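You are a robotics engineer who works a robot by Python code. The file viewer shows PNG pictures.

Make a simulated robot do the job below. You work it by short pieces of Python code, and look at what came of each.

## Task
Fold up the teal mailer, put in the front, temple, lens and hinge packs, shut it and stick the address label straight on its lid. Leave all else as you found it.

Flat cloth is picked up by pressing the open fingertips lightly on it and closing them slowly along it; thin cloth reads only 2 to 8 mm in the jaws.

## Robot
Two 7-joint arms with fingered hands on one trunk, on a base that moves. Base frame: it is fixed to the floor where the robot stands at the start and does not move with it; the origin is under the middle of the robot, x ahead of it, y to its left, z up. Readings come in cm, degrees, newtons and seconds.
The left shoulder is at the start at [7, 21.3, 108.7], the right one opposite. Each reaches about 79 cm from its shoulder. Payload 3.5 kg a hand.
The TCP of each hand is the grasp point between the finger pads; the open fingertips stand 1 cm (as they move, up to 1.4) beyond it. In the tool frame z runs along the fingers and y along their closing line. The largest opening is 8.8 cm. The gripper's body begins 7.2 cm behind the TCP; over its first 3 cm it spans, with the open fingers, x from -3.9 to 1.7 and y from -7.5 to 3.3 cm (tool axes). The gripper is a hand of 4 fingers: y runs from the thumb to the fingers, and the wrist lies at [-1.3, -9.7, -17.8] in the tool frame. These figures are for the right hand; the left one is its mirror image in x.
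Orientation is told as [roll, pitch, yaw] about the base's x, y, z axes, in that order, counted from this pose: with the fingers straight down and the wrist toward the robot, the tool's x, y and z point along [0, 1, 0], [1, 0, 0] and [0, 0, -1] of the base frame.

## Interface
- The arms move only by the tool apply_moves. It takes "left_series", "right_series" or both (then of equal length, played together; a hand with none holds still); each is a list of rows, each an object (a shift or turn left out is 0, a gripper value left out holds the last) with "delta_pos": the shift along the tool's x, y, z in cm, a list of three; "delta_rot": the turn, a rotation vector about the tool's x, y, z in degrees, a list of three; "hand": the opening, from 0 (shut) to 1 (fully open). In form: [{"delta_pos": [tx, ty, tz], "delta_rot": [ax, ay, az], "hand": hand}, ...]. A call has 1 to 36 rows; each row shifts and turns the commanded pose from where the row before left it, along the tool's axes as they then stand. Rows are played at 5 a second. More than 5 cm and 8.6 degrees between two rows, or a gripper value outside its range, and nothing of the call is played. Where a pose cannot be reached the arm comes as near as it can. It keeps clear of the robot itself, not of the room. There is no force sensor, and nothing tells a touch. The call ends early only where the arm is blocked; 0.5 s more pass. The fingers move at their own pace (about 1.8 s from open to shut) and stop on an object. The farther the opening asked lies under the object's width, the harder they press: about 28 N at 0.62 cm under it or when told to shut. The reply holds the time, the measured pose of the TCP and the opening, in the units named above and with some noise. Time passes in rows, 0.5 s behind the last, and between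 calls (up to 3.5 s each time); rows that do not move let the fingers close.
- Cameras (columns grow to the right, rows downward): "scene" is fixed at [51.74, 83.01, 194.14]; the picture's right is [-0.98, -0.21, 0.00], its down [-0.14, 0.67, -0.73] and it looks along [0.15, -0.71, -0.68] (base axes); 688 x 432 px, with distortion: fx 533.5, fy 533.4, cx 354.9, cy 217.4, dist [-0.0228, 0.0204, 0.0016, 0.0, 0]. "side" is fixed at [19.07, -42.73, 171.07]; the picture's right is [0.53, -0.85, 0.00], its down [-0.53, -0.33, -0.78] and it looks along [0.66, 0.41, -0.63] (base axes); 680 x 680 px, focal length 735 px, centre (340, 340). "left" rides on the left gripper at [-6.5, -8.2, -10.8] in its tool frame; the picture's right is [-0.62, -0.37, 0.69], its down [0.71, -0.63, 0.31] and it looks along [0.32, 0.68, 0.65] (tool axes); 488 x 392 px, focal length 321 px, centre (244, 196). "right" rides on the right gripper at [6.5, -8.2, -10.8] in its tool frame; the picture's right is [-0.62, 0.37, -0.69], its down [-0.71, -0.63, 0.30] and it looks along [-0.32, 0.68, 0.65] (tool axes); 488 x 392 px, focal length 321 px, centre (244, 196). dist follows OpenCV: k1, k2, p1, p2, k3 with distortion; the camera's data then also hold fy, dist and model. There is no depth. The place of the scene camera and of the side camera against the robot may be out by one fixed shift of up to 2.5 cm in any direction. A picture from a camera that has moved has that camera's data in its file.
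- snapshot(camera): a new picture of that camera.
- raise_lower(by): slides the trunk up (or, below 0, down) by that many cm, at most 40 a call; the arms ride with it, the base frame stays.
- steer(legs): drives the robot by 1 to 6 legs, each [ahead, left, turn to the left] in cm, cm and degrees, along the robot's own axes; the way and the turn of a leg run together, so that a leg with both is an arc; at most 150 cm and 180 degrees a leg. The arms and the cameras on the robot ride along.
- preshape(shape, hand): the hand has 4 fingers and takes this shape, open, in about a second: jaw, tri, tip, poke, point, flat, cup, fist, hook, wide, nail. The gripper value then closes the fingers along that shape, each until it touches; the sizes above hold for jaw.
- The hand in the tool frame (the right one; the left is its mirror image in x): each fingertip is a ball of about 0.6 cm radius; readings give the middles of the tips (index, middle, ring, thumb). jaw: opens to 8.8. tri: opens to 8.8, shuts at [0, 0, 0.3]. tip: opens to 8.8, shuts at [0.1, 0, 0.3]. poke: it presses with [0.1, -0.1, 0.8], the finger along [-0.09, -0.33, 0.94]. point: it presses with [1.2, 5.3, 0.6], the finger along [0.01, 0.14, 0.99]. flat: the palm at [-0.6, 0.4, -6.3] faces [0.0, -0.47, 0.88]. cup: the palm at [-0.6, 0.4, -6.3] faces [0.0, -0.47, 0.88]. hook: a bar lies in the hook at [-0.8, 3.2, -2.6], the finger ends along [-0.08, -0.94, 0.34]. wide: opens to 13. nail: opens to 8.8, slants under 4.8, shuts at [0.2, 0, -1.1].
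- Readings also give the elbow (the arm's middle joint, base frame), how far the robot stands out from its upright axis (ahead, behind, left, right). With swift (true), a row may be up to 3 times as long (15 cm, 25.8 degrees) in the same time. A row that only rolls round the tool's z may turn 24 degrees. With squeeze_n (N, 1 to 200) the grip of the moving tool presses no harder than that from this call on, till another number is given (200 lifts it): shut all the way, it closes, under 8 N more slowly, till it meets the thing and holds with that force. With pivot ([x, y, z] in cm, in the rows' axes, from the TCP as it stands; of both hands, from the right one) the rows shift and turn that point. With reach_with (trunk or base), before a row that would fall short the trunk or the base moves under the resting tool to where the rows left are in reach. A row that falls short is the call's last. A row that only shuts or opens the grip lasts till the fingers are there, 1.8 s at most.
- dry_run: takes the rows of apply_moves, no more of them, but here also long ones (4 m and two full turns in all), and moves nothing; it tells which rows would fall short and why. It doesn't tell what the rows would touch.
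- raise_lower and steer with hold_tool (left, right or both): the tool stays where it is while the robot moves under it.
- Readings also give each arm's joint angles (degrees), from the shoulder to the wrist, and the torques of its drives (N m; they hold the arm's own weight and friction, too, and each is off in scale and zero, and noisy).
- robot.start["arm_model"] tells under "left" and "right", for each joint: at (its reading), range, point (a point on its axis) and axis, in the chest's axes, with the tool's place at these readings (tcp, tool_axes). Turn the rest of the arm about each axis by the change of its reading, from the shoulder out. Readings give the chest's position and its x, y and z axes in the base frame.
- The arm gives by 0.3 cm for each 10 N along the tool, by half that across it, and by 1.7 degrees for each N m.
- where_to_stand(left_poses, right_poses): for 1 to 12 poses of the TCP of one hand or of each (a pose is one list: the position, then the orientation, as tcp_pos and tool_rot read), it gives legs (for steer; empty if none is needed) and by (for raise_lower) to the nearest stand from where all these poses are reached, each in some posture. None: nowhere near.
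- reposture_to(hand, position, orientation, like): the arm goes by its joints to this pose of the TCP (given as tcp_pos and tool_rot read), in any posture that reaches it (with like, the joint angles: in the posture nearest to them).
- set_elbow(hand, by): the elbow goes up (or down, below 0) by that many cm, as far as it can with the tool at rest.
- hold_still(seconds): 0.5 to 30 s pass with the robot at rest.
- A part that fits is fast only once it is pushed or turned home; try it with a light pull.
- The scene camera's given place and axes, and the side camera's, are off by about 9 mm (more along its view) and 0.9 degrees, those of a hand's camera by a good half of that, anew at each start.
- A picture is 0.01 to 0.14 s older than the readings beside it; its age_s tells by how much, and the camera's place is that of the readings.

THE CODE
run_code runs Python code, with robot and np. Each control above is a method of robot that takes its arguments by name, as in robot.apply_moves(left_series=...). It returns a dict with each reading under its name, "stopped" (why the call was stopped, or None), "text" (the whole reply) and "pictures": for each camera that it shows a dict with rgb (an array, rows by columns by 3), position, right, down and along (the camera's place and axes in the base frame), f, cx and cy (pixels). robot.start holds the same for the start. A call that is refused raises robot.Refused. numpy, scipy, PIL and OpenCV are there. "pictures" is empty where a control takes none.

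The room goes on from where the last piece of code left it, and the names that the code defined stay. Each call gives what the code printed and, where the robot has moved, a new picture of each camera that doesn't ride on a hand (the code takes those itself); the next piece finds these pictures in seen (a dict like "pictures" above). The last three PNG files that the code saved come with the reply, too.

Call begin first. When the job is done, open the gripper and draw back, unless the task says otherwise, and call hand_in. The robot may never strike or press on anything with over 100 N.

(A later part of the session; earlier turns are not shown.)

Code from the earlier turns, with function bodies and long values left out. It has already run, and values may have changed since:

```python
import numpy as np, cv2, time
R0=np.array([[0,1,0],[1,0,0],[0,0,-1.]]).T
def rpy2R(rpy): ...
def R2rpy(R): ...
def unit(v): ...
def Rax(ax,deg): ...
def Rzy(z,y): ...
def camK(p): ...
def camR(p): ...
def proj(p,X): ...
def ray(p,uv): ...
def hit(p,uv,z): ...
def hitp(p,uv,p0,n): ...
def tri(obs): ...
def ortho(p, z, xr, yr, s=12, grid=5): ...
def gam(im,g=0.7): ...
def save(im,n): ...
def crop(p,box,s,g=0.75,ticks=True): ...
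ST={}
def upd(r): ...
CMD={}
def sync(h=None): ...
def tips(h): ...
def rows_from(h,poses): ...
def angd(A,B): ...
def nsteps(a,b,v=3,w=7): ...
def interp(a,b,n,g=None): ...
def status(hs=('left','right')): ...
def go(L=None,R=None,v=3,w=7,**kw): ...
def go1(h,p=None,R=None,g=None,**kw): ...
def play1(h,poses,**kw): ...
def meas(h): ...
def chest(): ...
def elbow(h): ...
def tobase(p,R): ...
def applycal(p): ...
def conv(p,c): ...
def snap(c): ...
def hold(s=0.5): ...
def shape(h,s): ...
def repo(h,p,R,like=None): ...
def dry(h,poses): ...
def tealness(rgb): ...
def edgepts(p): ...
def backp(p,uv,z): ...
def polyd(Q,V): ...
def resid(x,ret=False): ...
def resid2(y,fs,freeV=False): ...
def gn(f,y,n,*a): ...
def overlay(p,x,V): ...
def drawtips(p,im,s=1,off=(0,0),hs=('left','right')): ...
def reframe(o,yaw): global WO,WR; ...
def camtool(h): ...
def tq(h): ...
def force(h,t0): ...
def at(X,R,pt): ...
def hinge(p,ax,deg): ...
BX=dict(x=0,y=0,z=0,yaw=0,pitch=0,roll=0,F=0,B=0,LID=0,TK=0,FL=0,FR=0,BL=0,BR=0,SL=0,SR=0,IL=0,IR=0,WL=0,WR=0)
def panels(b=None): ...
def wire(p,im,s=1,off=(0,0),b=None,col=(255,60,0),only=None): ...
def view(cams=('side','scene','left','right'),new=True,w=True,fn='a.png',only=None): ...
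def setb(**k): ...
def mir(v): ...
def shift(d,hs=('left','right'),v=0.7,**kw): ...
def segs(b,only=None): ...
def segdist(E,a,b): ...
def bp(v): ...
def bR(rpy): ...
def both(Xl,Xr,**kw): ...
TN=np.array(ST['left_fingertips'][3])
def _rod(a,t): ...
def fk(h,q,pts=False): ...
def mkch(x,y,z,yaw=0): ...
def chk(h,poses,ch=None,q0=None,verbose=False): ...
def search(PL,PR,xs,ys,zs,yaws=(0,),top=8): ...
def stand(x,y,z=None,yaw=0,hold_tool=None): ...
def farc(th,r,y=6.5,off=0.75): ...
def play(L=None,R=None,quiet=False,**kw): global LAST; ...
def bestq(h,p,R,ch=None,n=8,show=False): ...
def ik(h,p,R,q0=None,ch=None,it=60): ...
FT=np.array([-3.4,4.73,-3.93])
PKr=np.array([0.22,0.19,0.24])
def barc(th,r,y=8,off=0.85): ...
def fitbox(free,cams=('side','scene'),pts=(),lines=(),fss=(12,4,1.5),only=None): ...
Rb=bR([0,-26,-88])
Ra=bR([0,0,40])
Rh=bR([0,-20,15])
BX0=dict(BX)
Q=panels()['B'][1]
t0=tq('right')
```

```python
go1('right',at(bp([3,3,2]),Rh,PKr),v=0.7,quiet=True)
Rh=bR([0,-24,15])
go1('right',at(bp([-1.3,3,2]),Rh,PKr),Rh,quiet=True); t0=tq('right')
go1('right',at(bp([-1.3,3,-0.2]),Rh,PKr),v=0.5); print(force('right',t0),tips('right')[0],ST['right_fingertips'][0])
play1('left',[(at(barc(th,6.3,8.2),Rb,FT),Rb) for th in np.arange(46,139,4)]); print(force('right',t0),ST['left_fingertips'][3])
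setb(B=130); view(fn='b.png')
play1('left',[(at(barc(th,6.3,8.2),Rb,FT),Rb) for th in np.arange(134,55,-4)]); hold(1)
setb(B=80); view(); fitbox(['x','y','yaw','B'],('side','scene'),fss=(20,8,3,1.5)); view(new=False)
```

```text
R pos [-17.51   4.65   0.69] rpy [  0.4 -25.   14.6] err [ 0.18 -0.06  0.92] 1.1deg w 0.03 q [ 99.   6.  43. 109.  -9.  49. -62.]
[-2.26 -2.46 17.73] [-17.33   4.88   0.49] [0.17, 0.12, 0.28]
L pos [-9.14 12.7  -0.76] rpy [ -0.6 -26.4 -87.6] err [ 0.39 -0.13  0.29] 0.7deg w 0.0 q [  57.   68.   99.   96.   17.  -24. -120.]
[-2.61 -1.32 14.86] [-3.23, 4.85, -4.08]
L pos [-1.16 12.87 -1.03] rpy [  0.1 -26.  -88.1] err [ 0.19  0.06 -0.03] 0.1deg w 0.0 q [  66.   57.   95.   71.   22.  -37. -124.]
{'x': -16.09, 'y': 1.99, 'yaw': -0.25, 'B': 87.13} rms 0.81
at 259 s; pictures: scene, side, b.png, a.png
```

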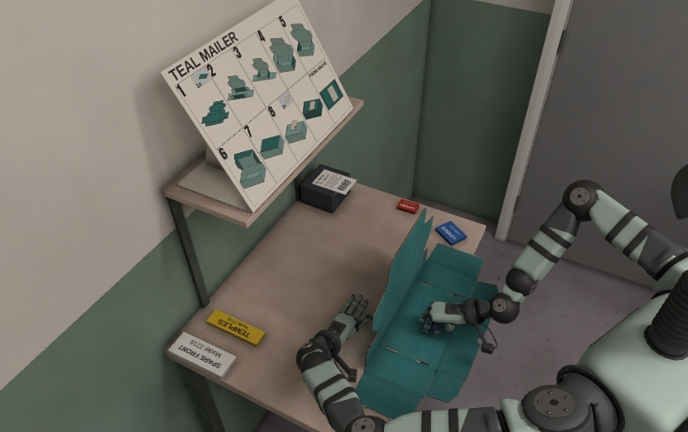

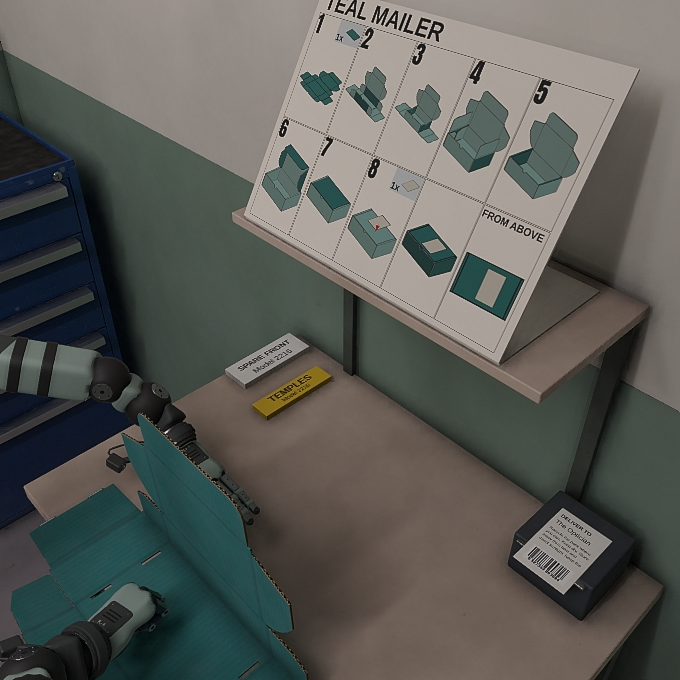

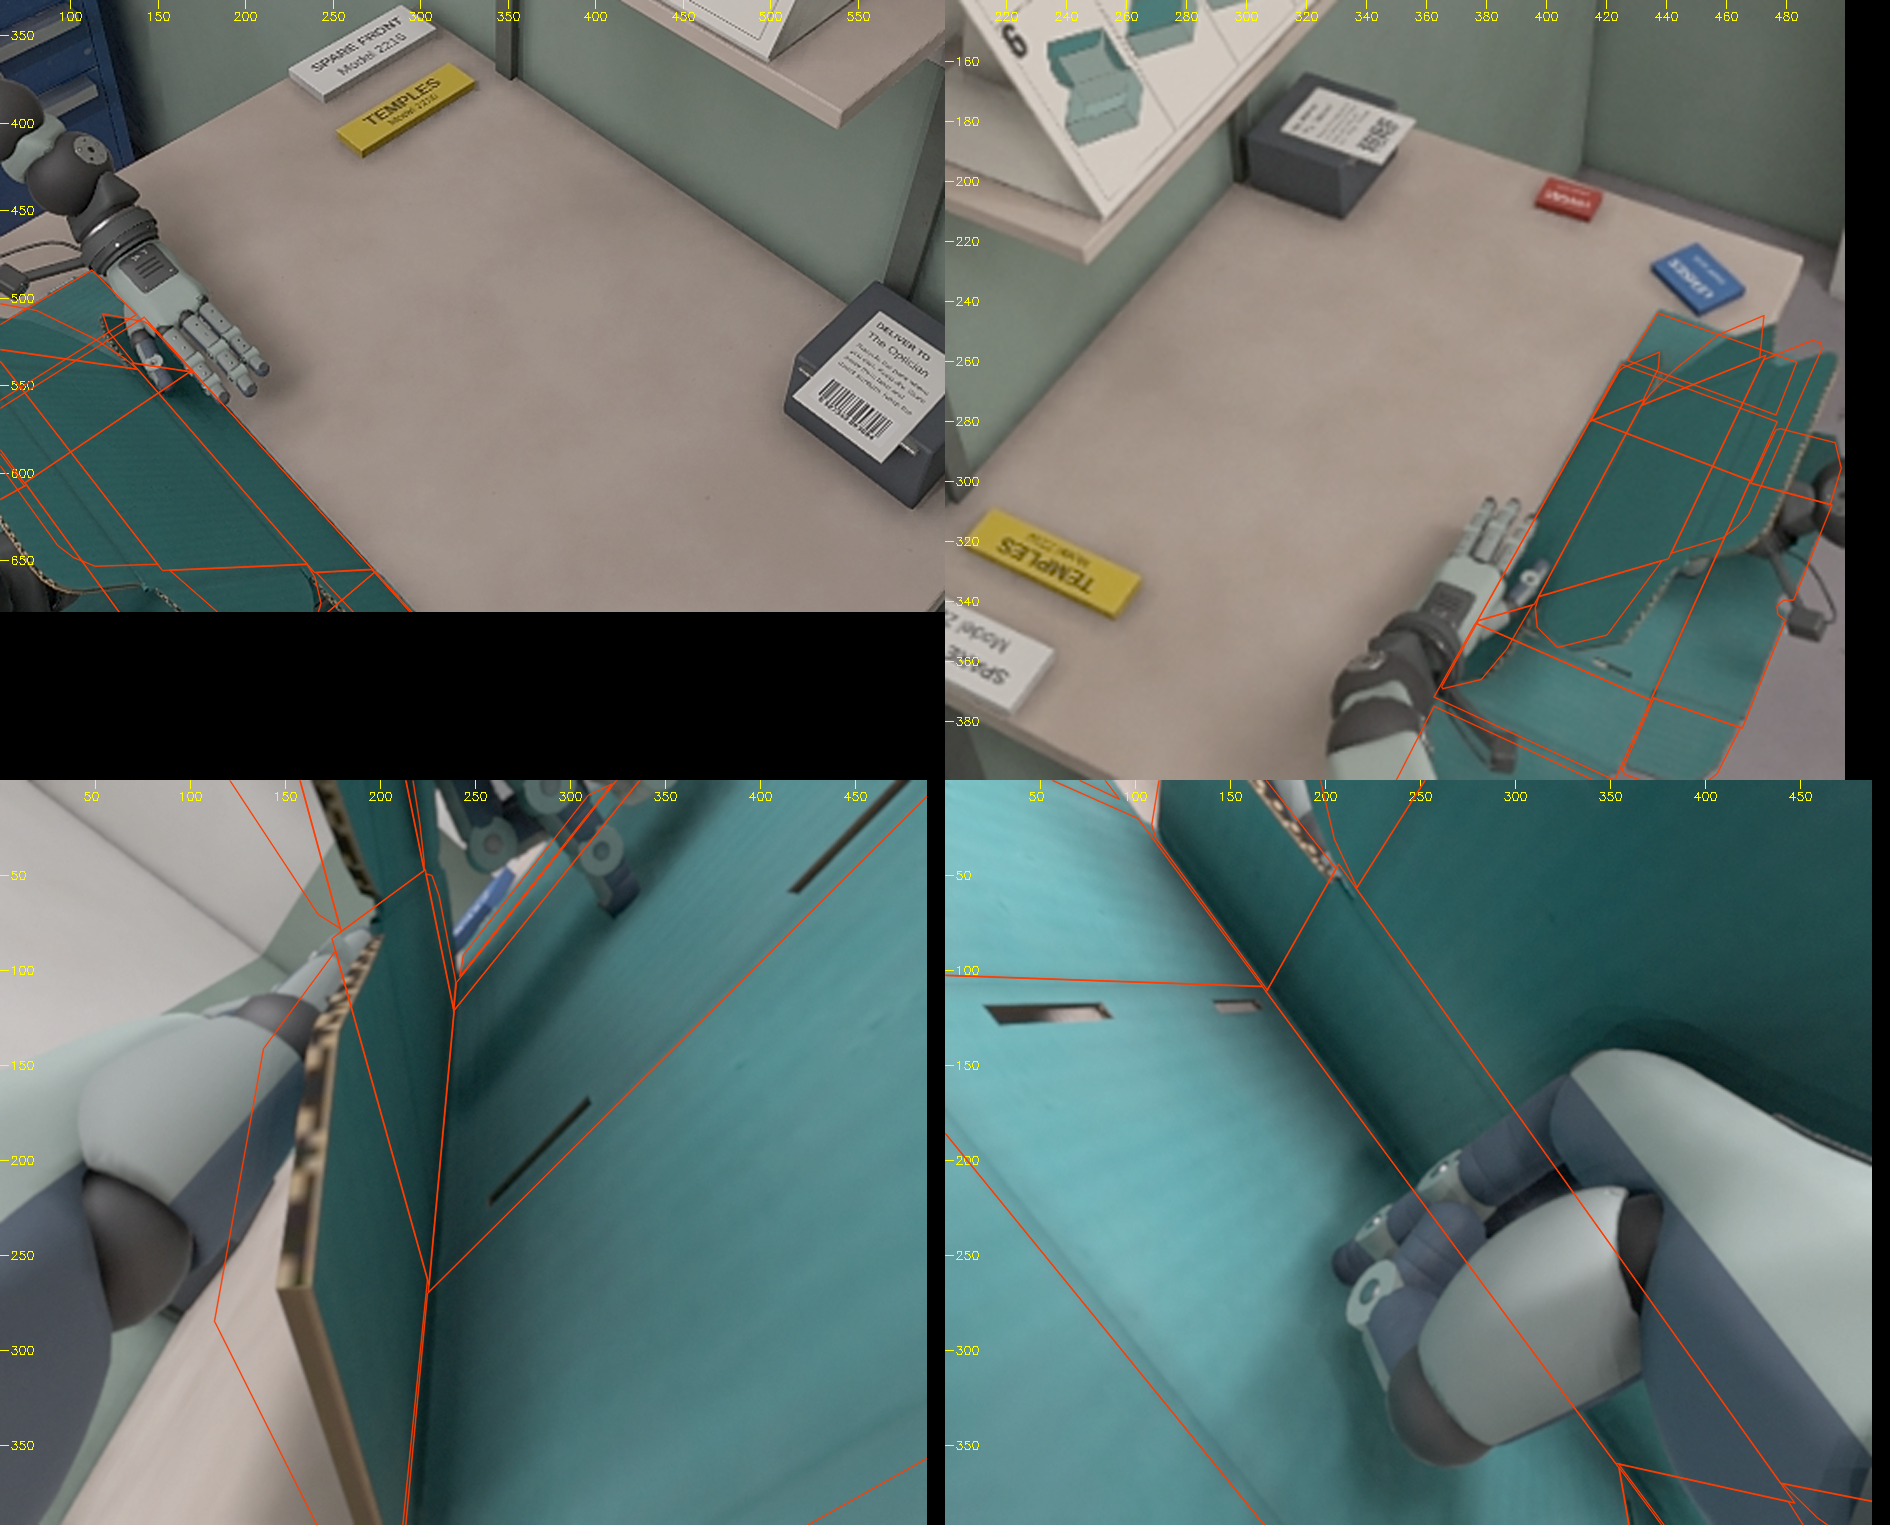

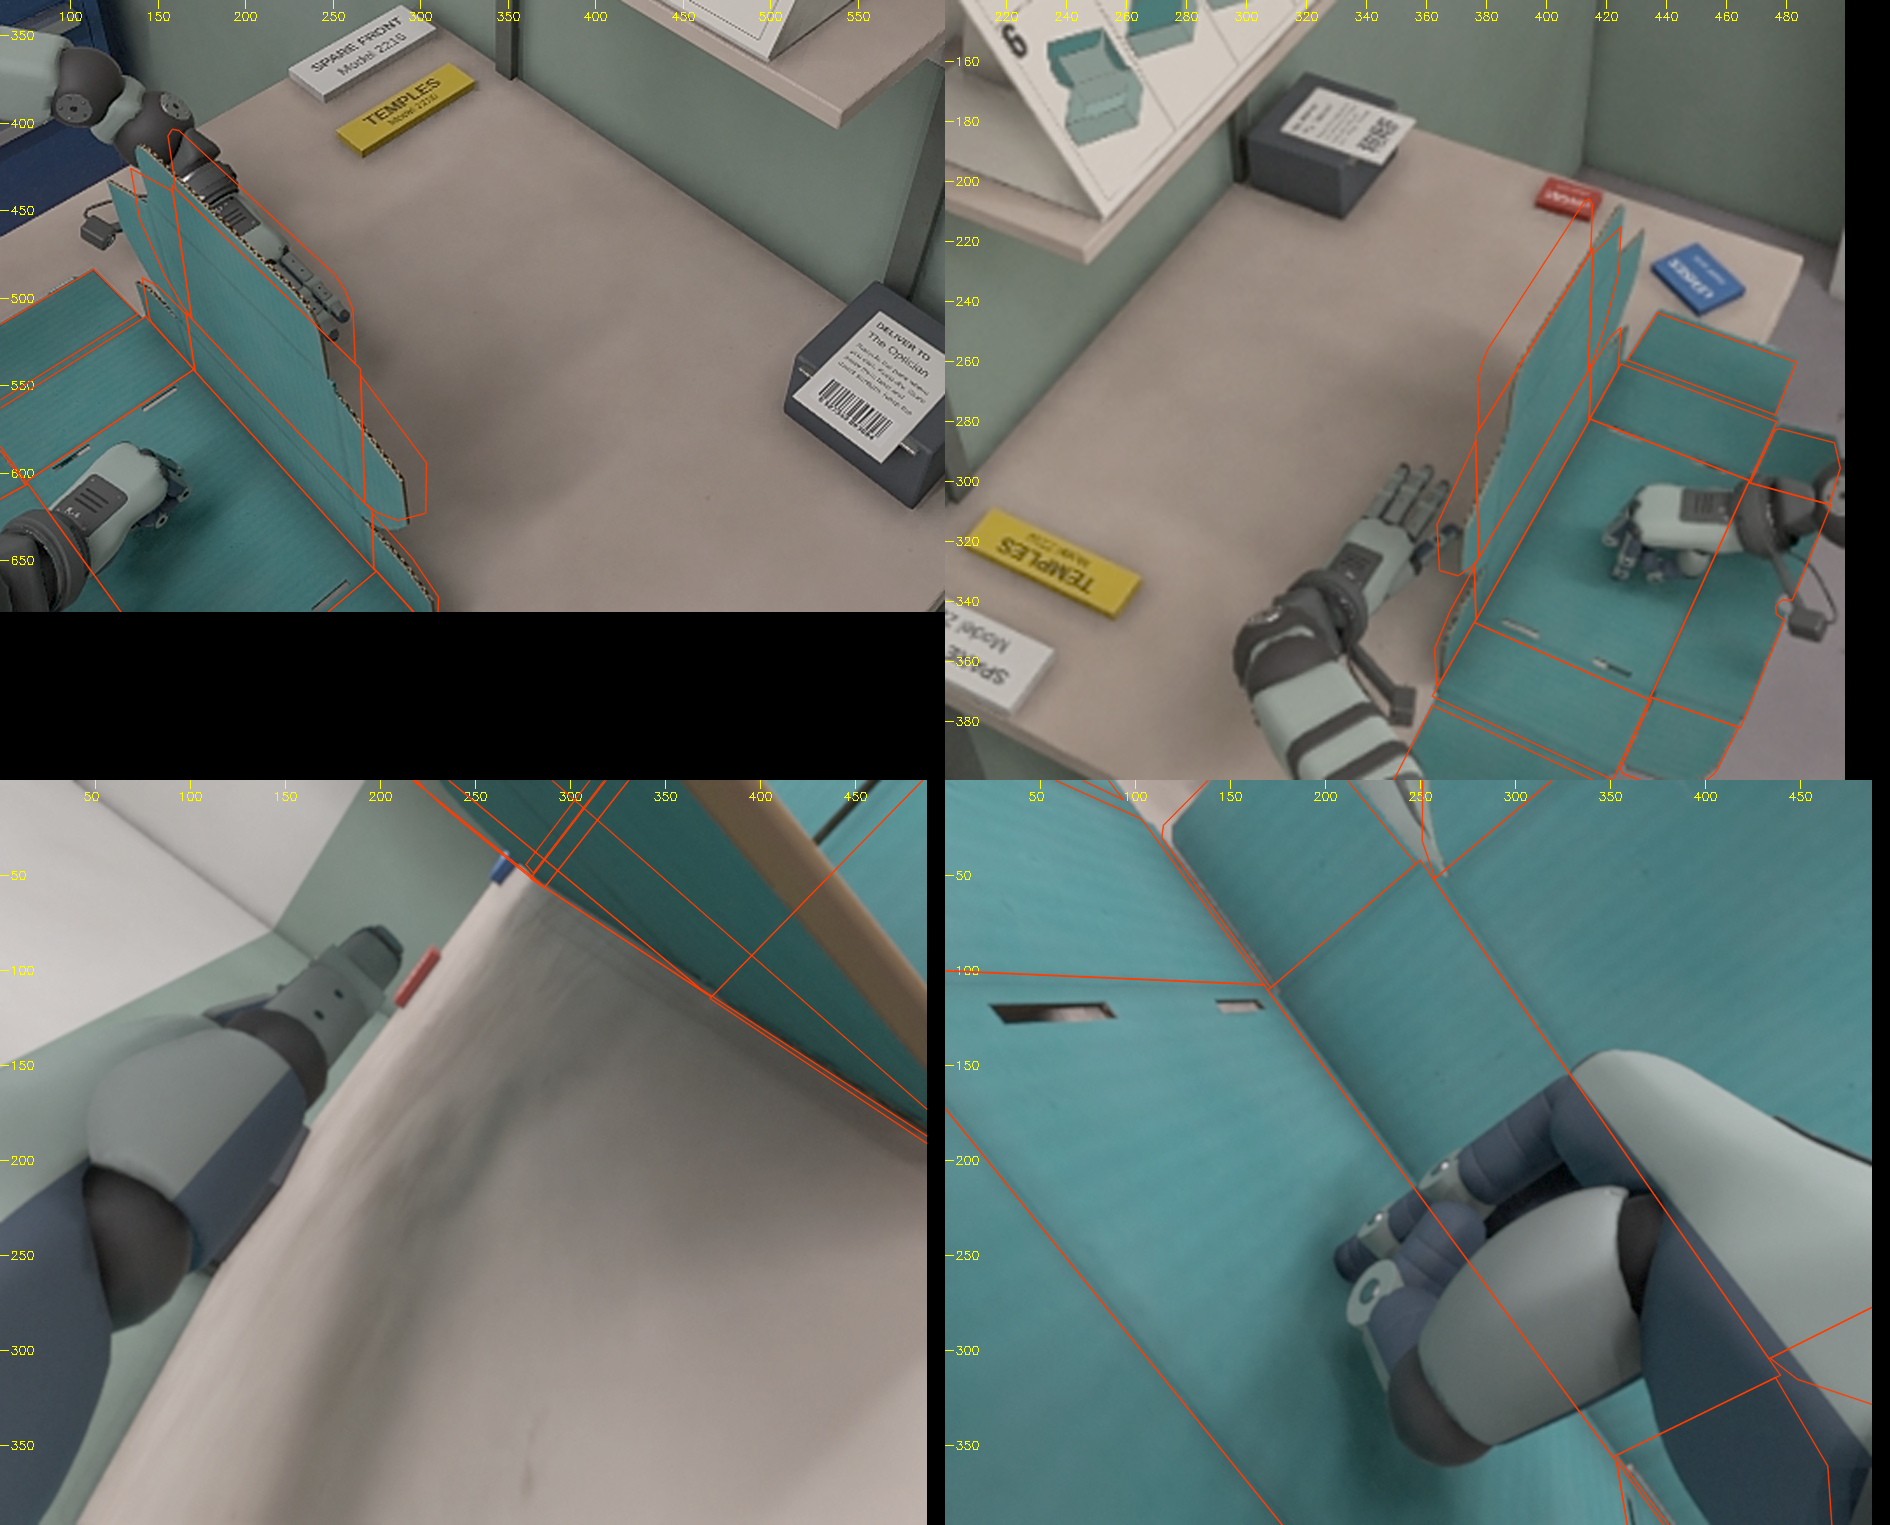

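```python
setb(B=92)
go1('left',at(barc(58,6.3,25),Rb,FT),quiet=True)
go(L=(CMD['left'][0]+[-8,0,12],None),R=(CMD['right'][0]+[-1,-3,10],None),quiet=True)
Rl=bR([0,-20,0]); Rr=bR([0,-3,80])
PL=[(at(X,Rl,TN),Rl) for X in [bp([-16.8,5,-0.2]),farc(60,6,5),farc(135,6,5)]]
PR=[(at(bp([0,-2,0.3]),Rr,PKr),Rr)]
search(PL,PR,[-66,-71,-76],[-10,-4,2,8],[31,38],[0,12,24])
```

```text
[36.6, 36.6, 42.4, -76.0, -4.0, 38.0, 12.0]
[33.6, 33.6, 57.9, -71.0, -10.0, 38.0, 24.0]
[33.0, 34.0, 33.0, -76.0, -10.0, 38.0, 12.0]
[32.5, 32.5, 53.8, -76.0, 2.0, 31.0, 12.0]
[32.4, 32.4, 57.1, -76.0, -10.0, 31.0, 24.0]
[31.6, 31.6, 56.3, -71.0, 2.0, 38.0, 12.0]
[31.5, 31.5, 50.1, -76.0, 2.0, 38.0, 12.0]
[31.2, 31.2, 53.4, -76.0, -10.0, 38.0, 24.0]
at 263 s; pictures: scene, side
```

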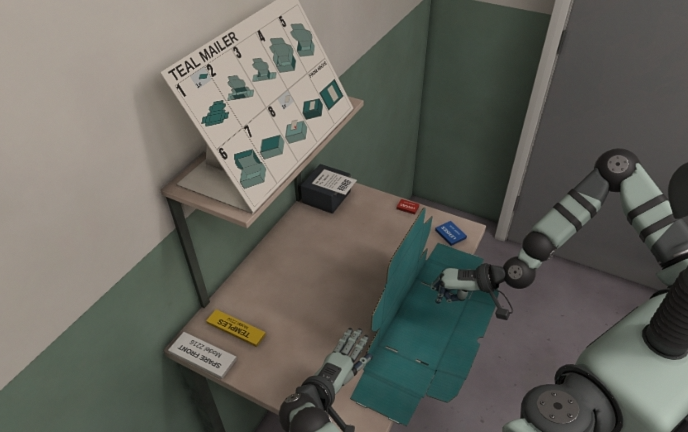

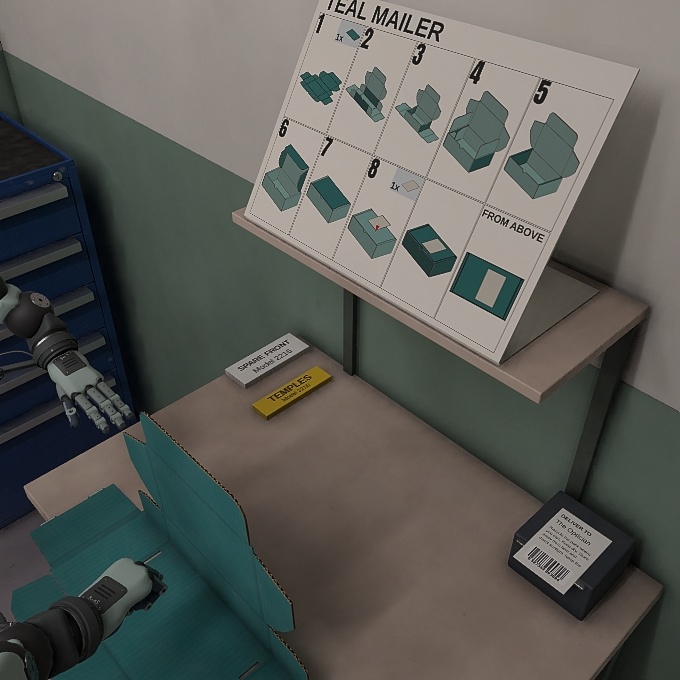

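```python
def cam_in_tool(h):
    p=snap(h); t,R=p['tcp'][h]; return R.T@(p['position']-t), camR(p)@R
CT={h:cam_in_tool(h) for h in('left','right')}
def vcam(h,t,R):
    c,M=CT[h]; M=M@R.T; return dict(position=np.array(t)+R@c,right=M[0],down=M[1],along=M[2],f=321.2,cx=244.,cy=196.)
pc=vcam('right',[2.29,-15.05,7.96],rpy2R([0,-17.9,105.2])); tL=np.array([-6.92,-2.19,3.04])
for n,uv,xx in [('thumbtip',(160,94),-0.1),('IP',(149.5,69),-0.1),('tMCP',(175,53),-0.2),('tbase',(213,42),-0.4),('itip',(193,141),0),('DIP',(203.5,151),-0.2),('PIP',(226,147),-0.5),('MCP',(241,103),-0.8),('back',(265,85),-0.8),('back2',(266,5),0),('palm',(220,70),-1),('mPIP',(210,134),0.9),('mDIP',(193.5,109),0.8)]:
    print(n,R0.T@(hitp(pc,uv,tL+[0,xx,0],[0,1,0])-tL))
for h in('left','right'):
    pp,RR,P,A=fk(h,ST[h+'_joint angles'],True); print(h,[(RR.T@(p-pp)).round(1).tolist() for p in P[4:]],CT[h][0])
```

```text
thumbtip [-0.1  -2.22 -0.94]
IP [-0.1  -4.31 -1.45]
tMCP [-0.2  -3.77 -4.17]
tbase [-0.4  -2.32 -7.28]
itip [ 0.    2.56 -0.95]
DIP [-0.2   3.8  -1.33]
PIP [-0.5   4.67 -3.39]
MCP [-0.8   2.63 -6.59]
back [-0.8   2.67 -8.88]
back2 [ -0.    -1.86 -11.87]
palm [-1.   -0.24 -6.7 ]
mPIP [ 0.9   2.85 -2.26]
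mDIP [ 0.8   0.32 -2.34]
left [[-3.1, -10.4, -23.5], [1.3, -9.7, -17.8], [1.3, -6.4, -13.4]] [-6.16 -7.79 -9.96]
right [[-5.0, -10.4, -23.9], [-1.3, -9.7, -17.8], [-1.3, -6.4, -13.4]] [  6.13  -8.23 -11.59]
at 263 s; pictures: none, as the robot has not moved
```

```python
lib7=r'''
def _chain(base,tip,Ls,side,ratio=1.0):
    base=np.array(base,float); tip=np.array(tip,float); d=np.linalg.norm(tip-base); Ls=np.array(Ls,float)
    if d>=Ls.sum()-0.02: return [base+(tip-base)*s for s in np.cumsum(Ls)/Ls.sum()]
    lo,hi=0,1.9
    for _ in range(18):
        b=(lo+hi)/2; a=np.array([0,b,b*(1+ratio)]); P=np.cumsum(np.c_[Ls*np.cos(a),-Ls*np.sin(a)],0)
        if np.linalg.norm(P[-1])>d: lo=b
        else: hi=b
    ph=np.arctan2(P[-1,1],P[-1,0]); P=P@np.array([[np.cos(ph),-np.sin(ph)],[np.sin(ph),np.cos(ph)]])
    e=unit(tip-base); n=unit(np.cross([1,0,0],e))*side
    return [base+p[0]*e+p[1]*n for p in P]
def handS(h,ft=None):
    ft=np.array(ST[h+'_fingertips'] if ft is None else ft,float); m=np.array([1 if h=='right' else -1,1,1]); ft=ft*m; S=[]
    def seg(n,a,b,r0,r1,k):
        for s in np.linspace(0,1,k): S.append((n,np.array(a)*(1-s)+np.array(b)*s,r0*(1-s)+r1*s))
    for i,(n,x,sc) in enumerate([('index',0.8,1),('middle',-0.9,1.08),('ring',-2.6,1)]):
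        b=np.array([x,2.7,-6.4]); J=_chain(b,ft[i],np.array([3.75,2.2,1.3])*sc,-1,0.9)
        seg(n,b,J[0],0.8,0.72,4); seg(n,J[0],J[1],0.72,0.66,3); S.append((n+'tip',J[2],0.6))
    b=np.array([0.5,-2.3,-7.3]); J=_chain(b,ft[3],[3.45,2.8,2.15],1,2.5)
    seg('thumbbase',b,J[0],1.45,1.0,3); seg('thumb',J[0],J[1],0.78,0.75,3); seg('thumb',J[1],(J[1]+J[2])/2,0.75,0.65,2); S.append(('thumbtip',J[2],0.62))
    for x in(0.2,-1.1,-2.4): seg('palm',[x,1.5,-7.6],[x,-3.5,-11],1.55,1.6,5)
    S.append(('flange',np.array([-1.3,-6.2,-13.1]),3.5)); S.append(('wrist',np.array([-1.3,-9.7,-17.8]),4.2))
    S.append(('cam',np.array([6.7,-9.0,-11.6]),1.95)); seg('bracket',[2,-7,-13],[6,-9,-12],1.0,1.0,3)
    return [s[0] for s in S],np.array([s[1] for s in S])*m,np.array([s[2] for s in S])
def polydist(X,T,Q):
    L=(X-T[:3,3])@T[:3,:3]; q=((Q-T[:3,3])@T[:3,:3])[:,:2]; A=q; B=np.roll(q,-1,0); AB=B-A; E=L[:,:2]
    t=np.clip(((E[:,None]-A)*AB).sum(2)/(AB*AB).sum(1),0,1); d=np.linalg.norm(E[:,None]-(A+t[...,None]*AB),axis=2).min(1)
    cr=((A[:,1]>E[:,1:2])!=(B[:,1]>E[:,1:2]))&(E[:,0:1]<AB[:,0]*(E[:,1:2]-A[:,1])/(AB[:,1]+1e-12)+A[:,0])
    return np.hypot(np.where(cr.sum(1)%2==1,0,d),L[:,2])
OBJ={'table':([-19.8,-38.5,-3],[36.3,38,-0.3]),'shelf':([17,-27,37],[37,27,80]),'disp':([23.5,-34,-0.3],[36,-22,9]),'temples':([17,22.3,-0.3],[32.5,26.7,1.3]),'front':([19.3,31.5,-0.3],[35.3,37.7,1.6]),'lens':([-15.5,-35.5,-0.3],[-7.5,-26.3,1.2]),'hinge':([1.5,-37.5,-0.3],[7.5,-33,1.2]),'wall':([38,-100,-90],[60,100,150])}
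def clear(h,poses,b=None,ft=None,other=None,thr=0.6,oft=None,skip=(),show=True):
    N,C,r=handS(h,ft); res={}; o='left' if h=='right' else 'right'
    No,Co,ro=handS(o,oft)
    for k,ps in enumerate(poses):
        X=ps[0]+C@ps[1].T; bb=b[k] if isinstance(b,list) else b; D={}
        for n,(T,Q) in panels(bb).items(): D[n]=polydist(X,T,Q)-r-0.1
        for n,(lo,hi) in OBJ.items():
            d=np.maximum(np.array(lo)-X,X-np.array(hi)); D[n]=np.linalg.norm(np.maximum(d,0),axis=1)+np.minimum(d.max(1),0)-r
        po=(other[k] if isinstance(other,list) else other) or CMD[o]
        dd=np.linalg.norm(X[:,None]-(po[0]+Co@po[1].T),axis=2)-ro-r[:,None]; D['hand:'+No[dd.min(0).argmin()]]=dd.min(1)
        for n,d in D.items():
            if n in skip: continue
            for i in np.where(d<thr)[0]:
                key=(n,N[i])
                if key not in res or d[i]<res[key][0]: res[key]=(round(float(d[i]),1),k)
    if show: print(h,'clear' if not res else '; '.join('%s-%s %.1f@%d'%(a,b_,v[0],v[1]) for (a,b_),v in sorted(res.items())))
    return res
def bw(**k):
    b=dict(BX); b.update(k); return b
def path(h,*wps,v=3,w=7):
    out=[]; cur=CMD[h]
    for t in wps:
        t=(cur[0] if t[0] is None else np.array(t[0],float), cur[1] if len(t)<2 or t[1] is None else t[1], t[2] if len(t)>2 else None)
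        out+=interp(cur,t,nsteps(cur,t,v,w),t[2]); cur=t
    return out
def safe(L=None,R=None,v=3,w=7,thr=0.8,skip=(),**kw):
    PLs=path('left',*L,v=v,w=w) if L else [CMD['left']]; PRs=path('right',*R,v=v,w=w) if R else [CMD['right']]
    n=max(len(PLs),len(PRs)); a=PLs+[PLs[-1]]*(n-len(PLs)); b=PRs+[PRs[-1]]*(n-len(PRs)); bad=False
    for h,ps,ot,on in(('left',a,b,L),('right',b,a,R)):
        if on and clear(h,ps,other=ot,thr=thr,skip=skip,show=False): clear(h,ps,other=ot,thr=thr,skip=skip); bad=True
    if bad: raise RuntimeError('not clear, nothing moved')
    return play(PLs if L else None,PRs if R else None,**kw)
_stand=stand
def sstand(x,y,z,yaw,thr=1.5):
    c,C=chest(); y0=np.degrees(np.arctan2(C[1,0],C[0,0])); zz=max(z,c[2]); bad=False
    way=[(c,y0),(np.array([c[0],c[1],zz]),y0),(np.array([x,y,zz]),y0),(np.array([x,y,zz]),yaw),(np.array([x,y,z]),yaw)]
    P={}
    for h in('left','right'):
        P[h]=[]
        for (c0,a0),(c1,a1) in zip(way[:-1],way[1:]):
            for s in np.linspace(0,1,8):
                Rz=Rax([0,0,1],a0+(a1-a0)*s-y0); P[h].append((c0+(c1-c0)*s+Rz@(CMD[h][0]-c),Rz@CMD[h][1]))
    for h,o in(('left','right'),('right','left')):
        if clear(h,P[h],other=P[o],thr=thr,show=False): clear(h,P[h],other=P[o],thr=thr); bad=True
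    if bad: raise RuntimeError('stand not clear, nothing moved')
    _stand(x,y,z,yaw)
'''
open('lib7.py','w').write(lib7); exec(lib7)
def drawhand(p,im,h,s,off):
    N,C,r=handS(h); t,R=p['tcp'][h]
    for X,rr in zip(t+C@R.T,r):
        z=(X-p['position'])@p['along']
        if z>3: uv=(proj(p,X)[0]-off+0.5)*s; cv2.circle(im,(int(uv[0]),int(uv[1])),int(rr/z*p['f']*s),(255,255,0),1)
    return im
p=snap('scene'); im=crop(p,(260,230,540,432),5); drawhand(p,im,'left',5,(260,230)); drawhand(p,im,'right',5,(260,230)); save(im,'a.png')
p=snap('side'); im=crop(p,(0,280,260,680),3); drawhand(p,im,'left',3,(0,280)); drawhand(p,im,'right',3,(0,280)); save(im,'b.png')
```

```text
at 263 s; pictures: a.png, b.png
```

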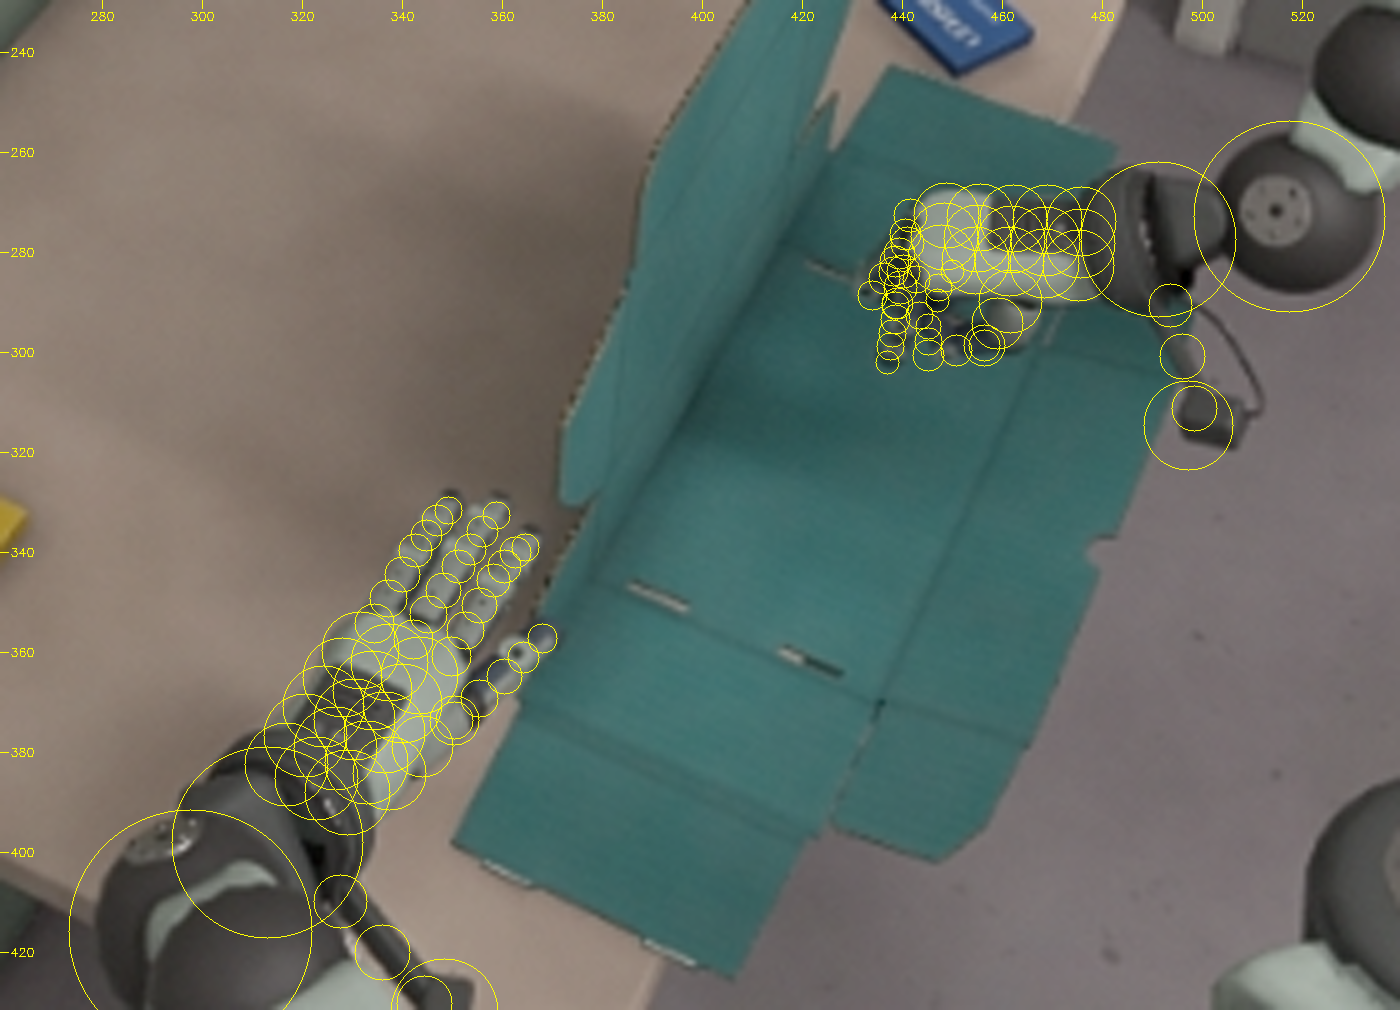

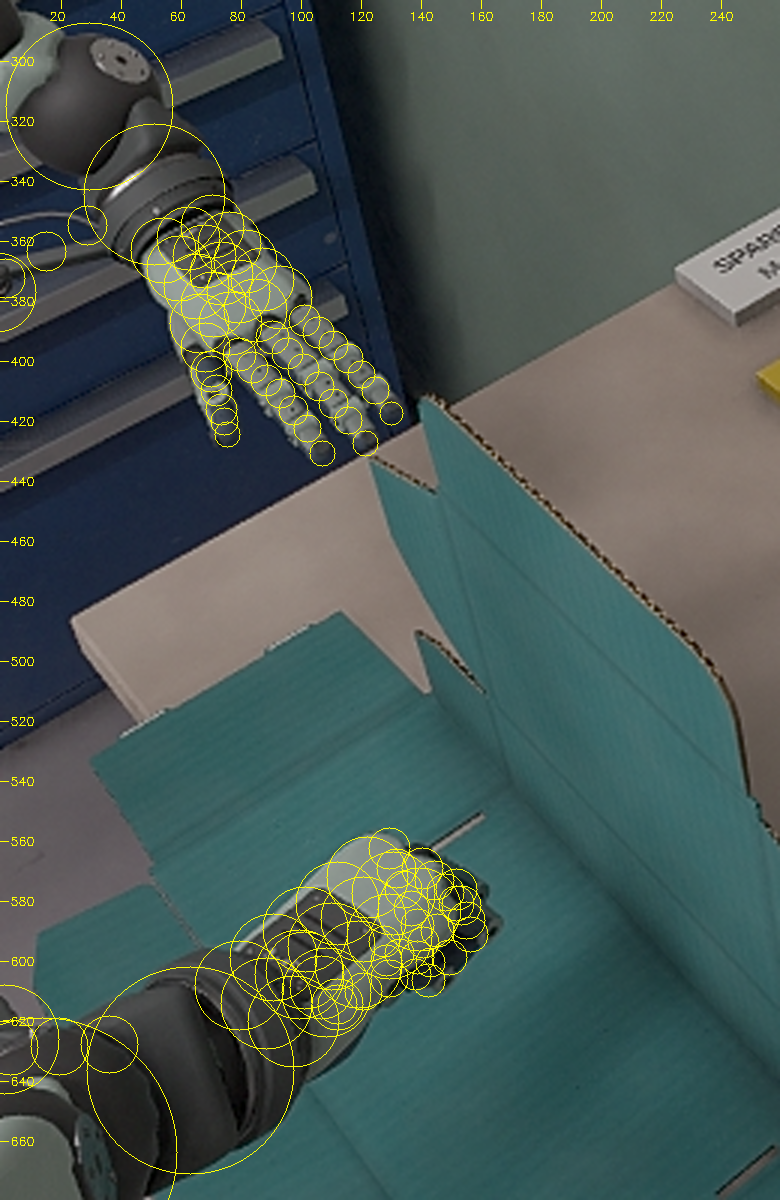

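```python
safe(L=[([-20,30,14],rpy2R([0,-20,-50]))],R=[([-24,-16,13],rpy2R([0,-5,30]))])
sstand(-75,-3,38,12)
shape('left','nail'); go1('left',g=0.5,quiet=True); hold(0.5); TN=np.array(ST['left_fingertips'][3]); print(ST['left_fingertips'])
HP=(at(bp([0,-2,0.4]),Rr,PKr),Rr)
ths=np.arange(8,137,4)
arc=[(at(farc(th,6.1,5),Rl,TN),Rl) for th in ths]
clear('left',arc,[bw(F=t) for t in ths],other=HP); clear('right',[HP]*len(ths),[bw(F=t) for t in ths],other=arc)
chk('left',arc[::8],None,None,True); chk('right',[HP],None,None,True)
```

```text
NOTE {'left hand out of reach, approached as far as the arm can': 'row 6 (row 6: joint 4 at its end (1 is at the shoulder); short by 1.5 cm and 5.0 degrees)'}
STOPPED None
L pos [-18.46  29.93  13.36] rpy [ -0.3 -20.6 -54.9] err [ 1.54 -0.07 -0.64] 5.0deg w 0.0 q [ 84. 123.  92. 144.  28.  -6. -94.]
R pos [-23.27 -13.68  12.28] rpy [-0.5 -7.8 27.8] err [ 0.73  2.32 -0.72] 3.6deg w 0.03 q [130.  37.  38. 114.  11.  -4. -68.]
Traceback (most recent call last):
  File "code50", line 2, in <module>
    safe(L=[([-20,30,14],rpy2R([0,-20,-50]))],R=[([-24,-16,13],rpy2R([0,-5,30]))])
    ~~~~^^^^^^^^^^^^^^^^^^^^^^^^^^^^^^^^^^^^^^^^^^^^^^^^^^^^^^^^^^^^^^^^^^^^^^^^^^
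  File "code29", line 17, in play
    print('STOPPED',r['stopped']); status(); sync(); raise RuntimeError('stopped')
                                                     ^^^^^^^^^^^^^^^^^^^^^^^^^^^^^
RuntimeError: stopped
at 265 s; pictures: scene, side
```

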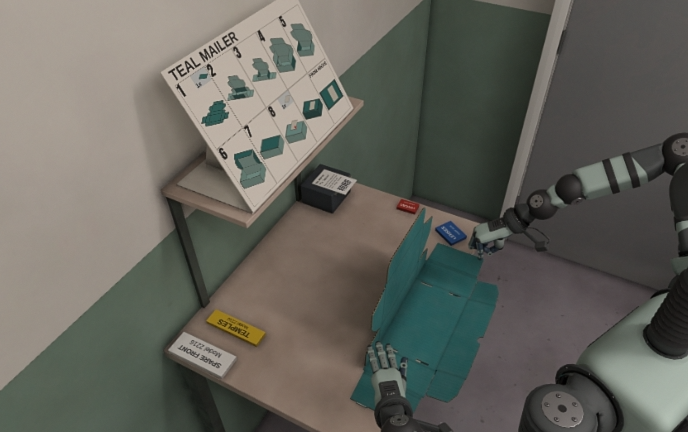

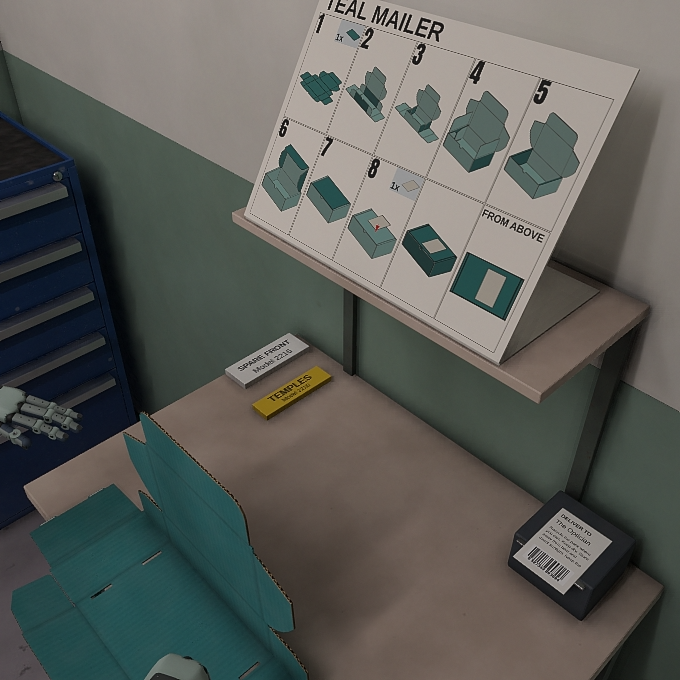

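```python
sstand(-75,-3,38,12)
shape('left','nail'); go1('left',g=0.5,quiet=True); hold(0.5); TN=np.array(ST['left_fingertips'][3]); print(ST['left_fingertips'])
HP=(at(bp([0,-2,0.4]),Rr,PKr),Rr)
ths=np.arange(8,137,4)
arc=[(at(farc(th,6.1,5),Rl,TN),Rl) for th in ths]
clear('left',arc,[bw(F=t) for t in ths],other=HP); clear('right',[HP]*len(ths),[bw(F=t) for t in ths],other=arc)
chk('left',arc[::8],None,None,True); chk('right',[HP],None,None,True)
```

```text
chest [-74.9   -2.84  37.83]
L pos [-48.67  35.68  20.55] rpy [ -0.3 -20.6 -15.3] err [0. 0. 0.] 0.0deg w 0.0 q [ 84. 123.  92. 144.  28.  -6. -94.]
R pos [-24.71  -1.11  19.47] rpy [-0.5 -7.8 67.4] err [0. 0. 0.] 0.0deg w 0.03 q [130.  37.  38. 114.  12.  -4. -68.]
[[-0.1, 2.72, -1.1], [0.8, -0.26, -3.99], [2.14, -0.68, -4.75], [0.05, -2.91, -1.05]]
left F-thumb 0.2@0; F-thumbtip -0.1@31
right F-thumbbase 0.4@32; base-indextip -0.2@0; table-indextip 0.0@0
  l [-26.6   7.   -0.2] q [ 64.  24.  70. 103. -11.  68. -89.] score 41.1 elbow [-51.  34.  24.] wrist [-42.   8.  13.]
  l [-25.6   7.    3.1] q [ 64.  26.  79. 106.   3.  69. -84.] score 38.1 elbow [-51.  35.  25.] wrist [-41.   8.  16.]
  l [-23.    7.    5.3] q [ 65.  24.  86. 103.  17.  67. -77.] score 41.2 elbow [-50.  34.  26.] wrist [-38.   8.  19.]
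  l [-19.7   7.    5.8] q [ 70.  21.  85.  95.  22.  61. -71.] score 43.8 elbow [-48.  33.  28.] wrist [-35.   8.  19.]
  l [-16.6   6.9   4.5] q [ 72.  17.  81.  85.  19.  55. -70.] score 39.6 elbow [-47.  31.  28.] wrist [-32.   8.  18.]
  r [-15.9  -0.2   0.5] q [ 91.  22.  43.  65.   4. -25. -91.] score 45.0 elbow [-34. -25.  36.] wrist [-17. -11.  18.]
at 274 s; pictures: scene, side
```

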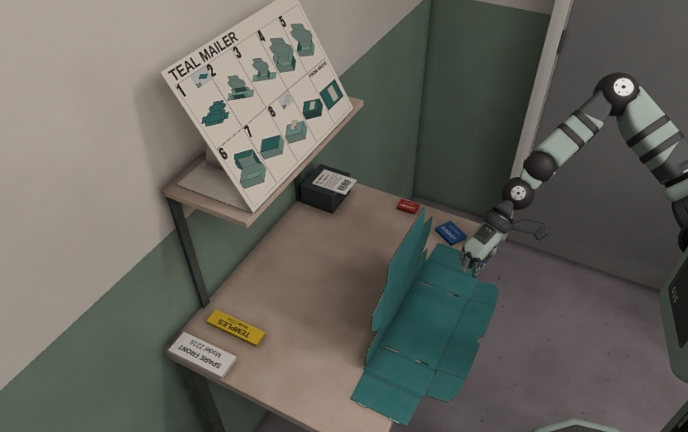

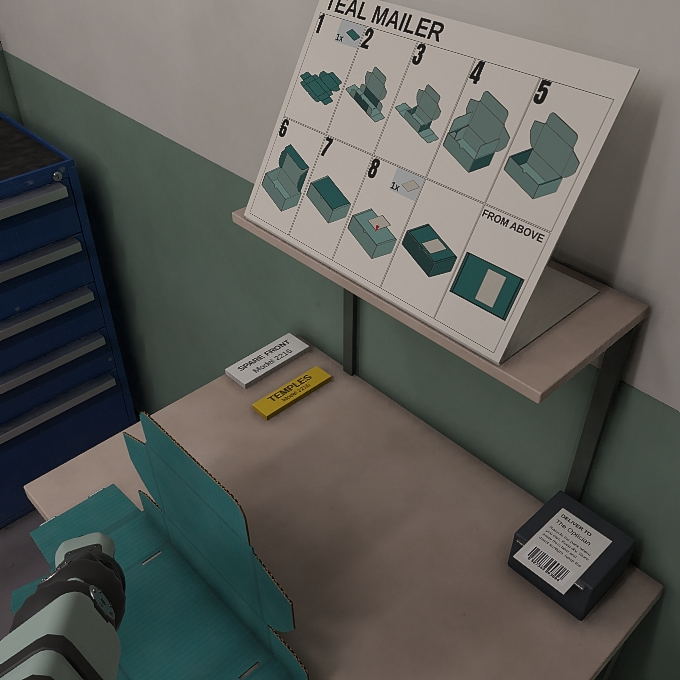

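```python
safe(L=[([-32,16,12],Rl),(at(bp([-17,5,5]),Rl,TN),Rl)],R=[(at(bp([-0.3,-2,3]),Rr,PKr),Rr)])
t0=tq('right'); go1('right',at(bp([-0.3,-2,-0.4]),Rr,PKr),v=0.5); print(force('right',t0),tips('right')[0])
go1('left',at(bp([-17,5,-0.35]),Rl,TN),v=1.5,quiet=True)
go1('left',at(farc(8,6.15,5,1.05),Rl,TN),v=0.7); tl=tq('left')
view()
```

```text
NOTE {'left hand out of reach, approached as far as the arm can': 'row 1 (row 1: joint 4 at its end (1 is at the shoulder); short by 1.9 cm and 1.0 degrees)'}
STOPPED None
L pos [-47.97  35.19  20.17] rpy [ -0.3 -20.6 -14.7] err [-17.99  28.19  15.33] 14.6deg w 4.37 q [ 90. 122.  88. 144.  31.  -3. -94.]
R pos [-23.39  -0.88  17.18] rpy [-0.5 -7.3 69. ] err [-7.17 -0.63 14.12] 11.6deg w 0.03 q [125.  36.  38. 110.  10.  -6. -72.]
Traceback (most recent call last):
  File "code52", line 2, in <module>
    safe(L=[([-32,16,12],Rl),(at(bp([-17,5,5]),Rl,TN),Rl)],R=[(at(bp([-0.3,-2,3]),Rr,PKr),Rr)])
    ~~~~^^^^^^^^^^^^^^^^^^^^^^^^^^^^^^^^^^^^^^^^^^^^^^^^^^^^^^^^^^^^^^^^^^^^^^^^^^^^^^^^^^^^^^^
  File "code29", line 17, in play
    print('STOPPED',r['stopped']); status(); sync(); raise RuntimeError('stopped')
                                                     ^^^^^^^^^^^^^^^^^^^^^^^^^^^^^
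RuntimeError: stopped
at 275 s; pictures: scene, side
```

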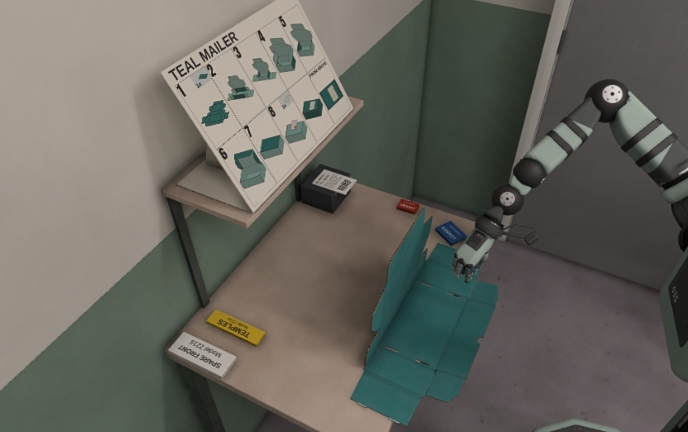

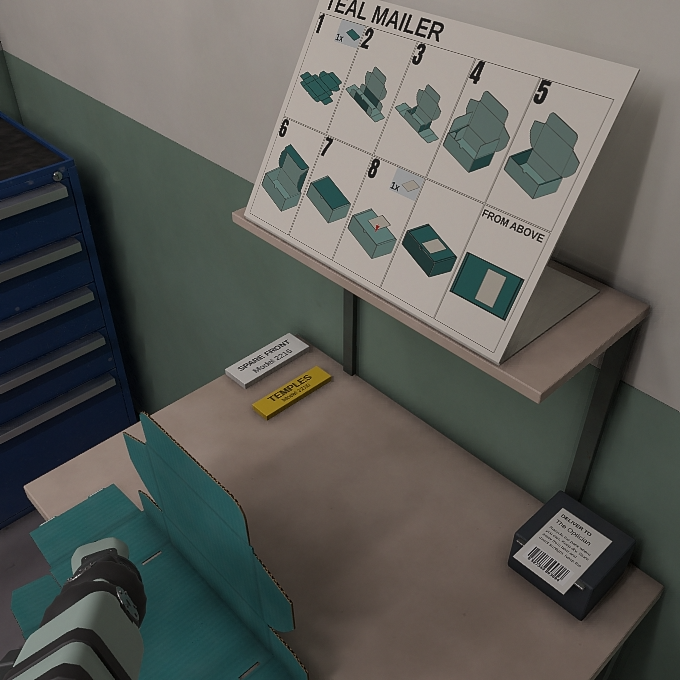

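```python
repo('left',[-31,26,13],Rl,like=[75,50,85,120,15,60,-80])
safe(L=[(at(bp([-17,5,5]),Rl,TN),Rl)],R=[(at(bp([-0.3,-2,3]),Rr,PKr),Rr)])
t0=tq('right'); go1('right',at(bp([-0.3,-2,-0.4]),Rr,PKr),v=0.5); print(force('right',t0),tips('right')[0])
go1('left',at(bp([-17,5,-0.35]),Rl,TN),v=1.5,quiet=True)
go1('left',at(farc(8,6.15,5,1.05),Rl,TN),v=0.7); tl=tq('left')
view()
```

```text
L pos [-30.95  25.88  12.89] rpy [ -0.1 -20.   -0.4] err [ 0.05 -0.12 -0.11] 0.2deg w 4.38 q [ 93.  66.  67. 131.  20.  48. -70.]
L pos [-29.92   6.94   4.64] rpy [ -0.  -20.   -0.4] err [ 0.06 -0.06 -0.2 ] 0.1deg w 4.38 q [ 74.  25.  73. 117.  30.  77. -51.]
R pos [-15.94  -0.29   3.26] rpy [-0.  -3.  79.9] err [ 0.27 -0.04  0.2 ] 0.2deg w 0.03 q [ 99.  21.  35.  71.  -2. -24. -83.]
R pos [-15.98   0.07   0.8 ] rpy [-0.4 -3.7 80. ] err [0.24 0.32 1.14] 0.8deg w 0.03 q [ 94.  20.  35.  67.  -5. -24. -84.]
[ 0.67  1.89 19.32] [-16.41  -0.51   0.77]
L pos [-26.55   7.05  -0.48] rpy [ -0.1 -20.2  -0.4] err [ 0.11  0.06 -0.01] 0.3deg w 4.35 q [ 81.  15.  54. 103.  13.  67. -48.]
at 286 s; pictures: scene, side, a.png
```

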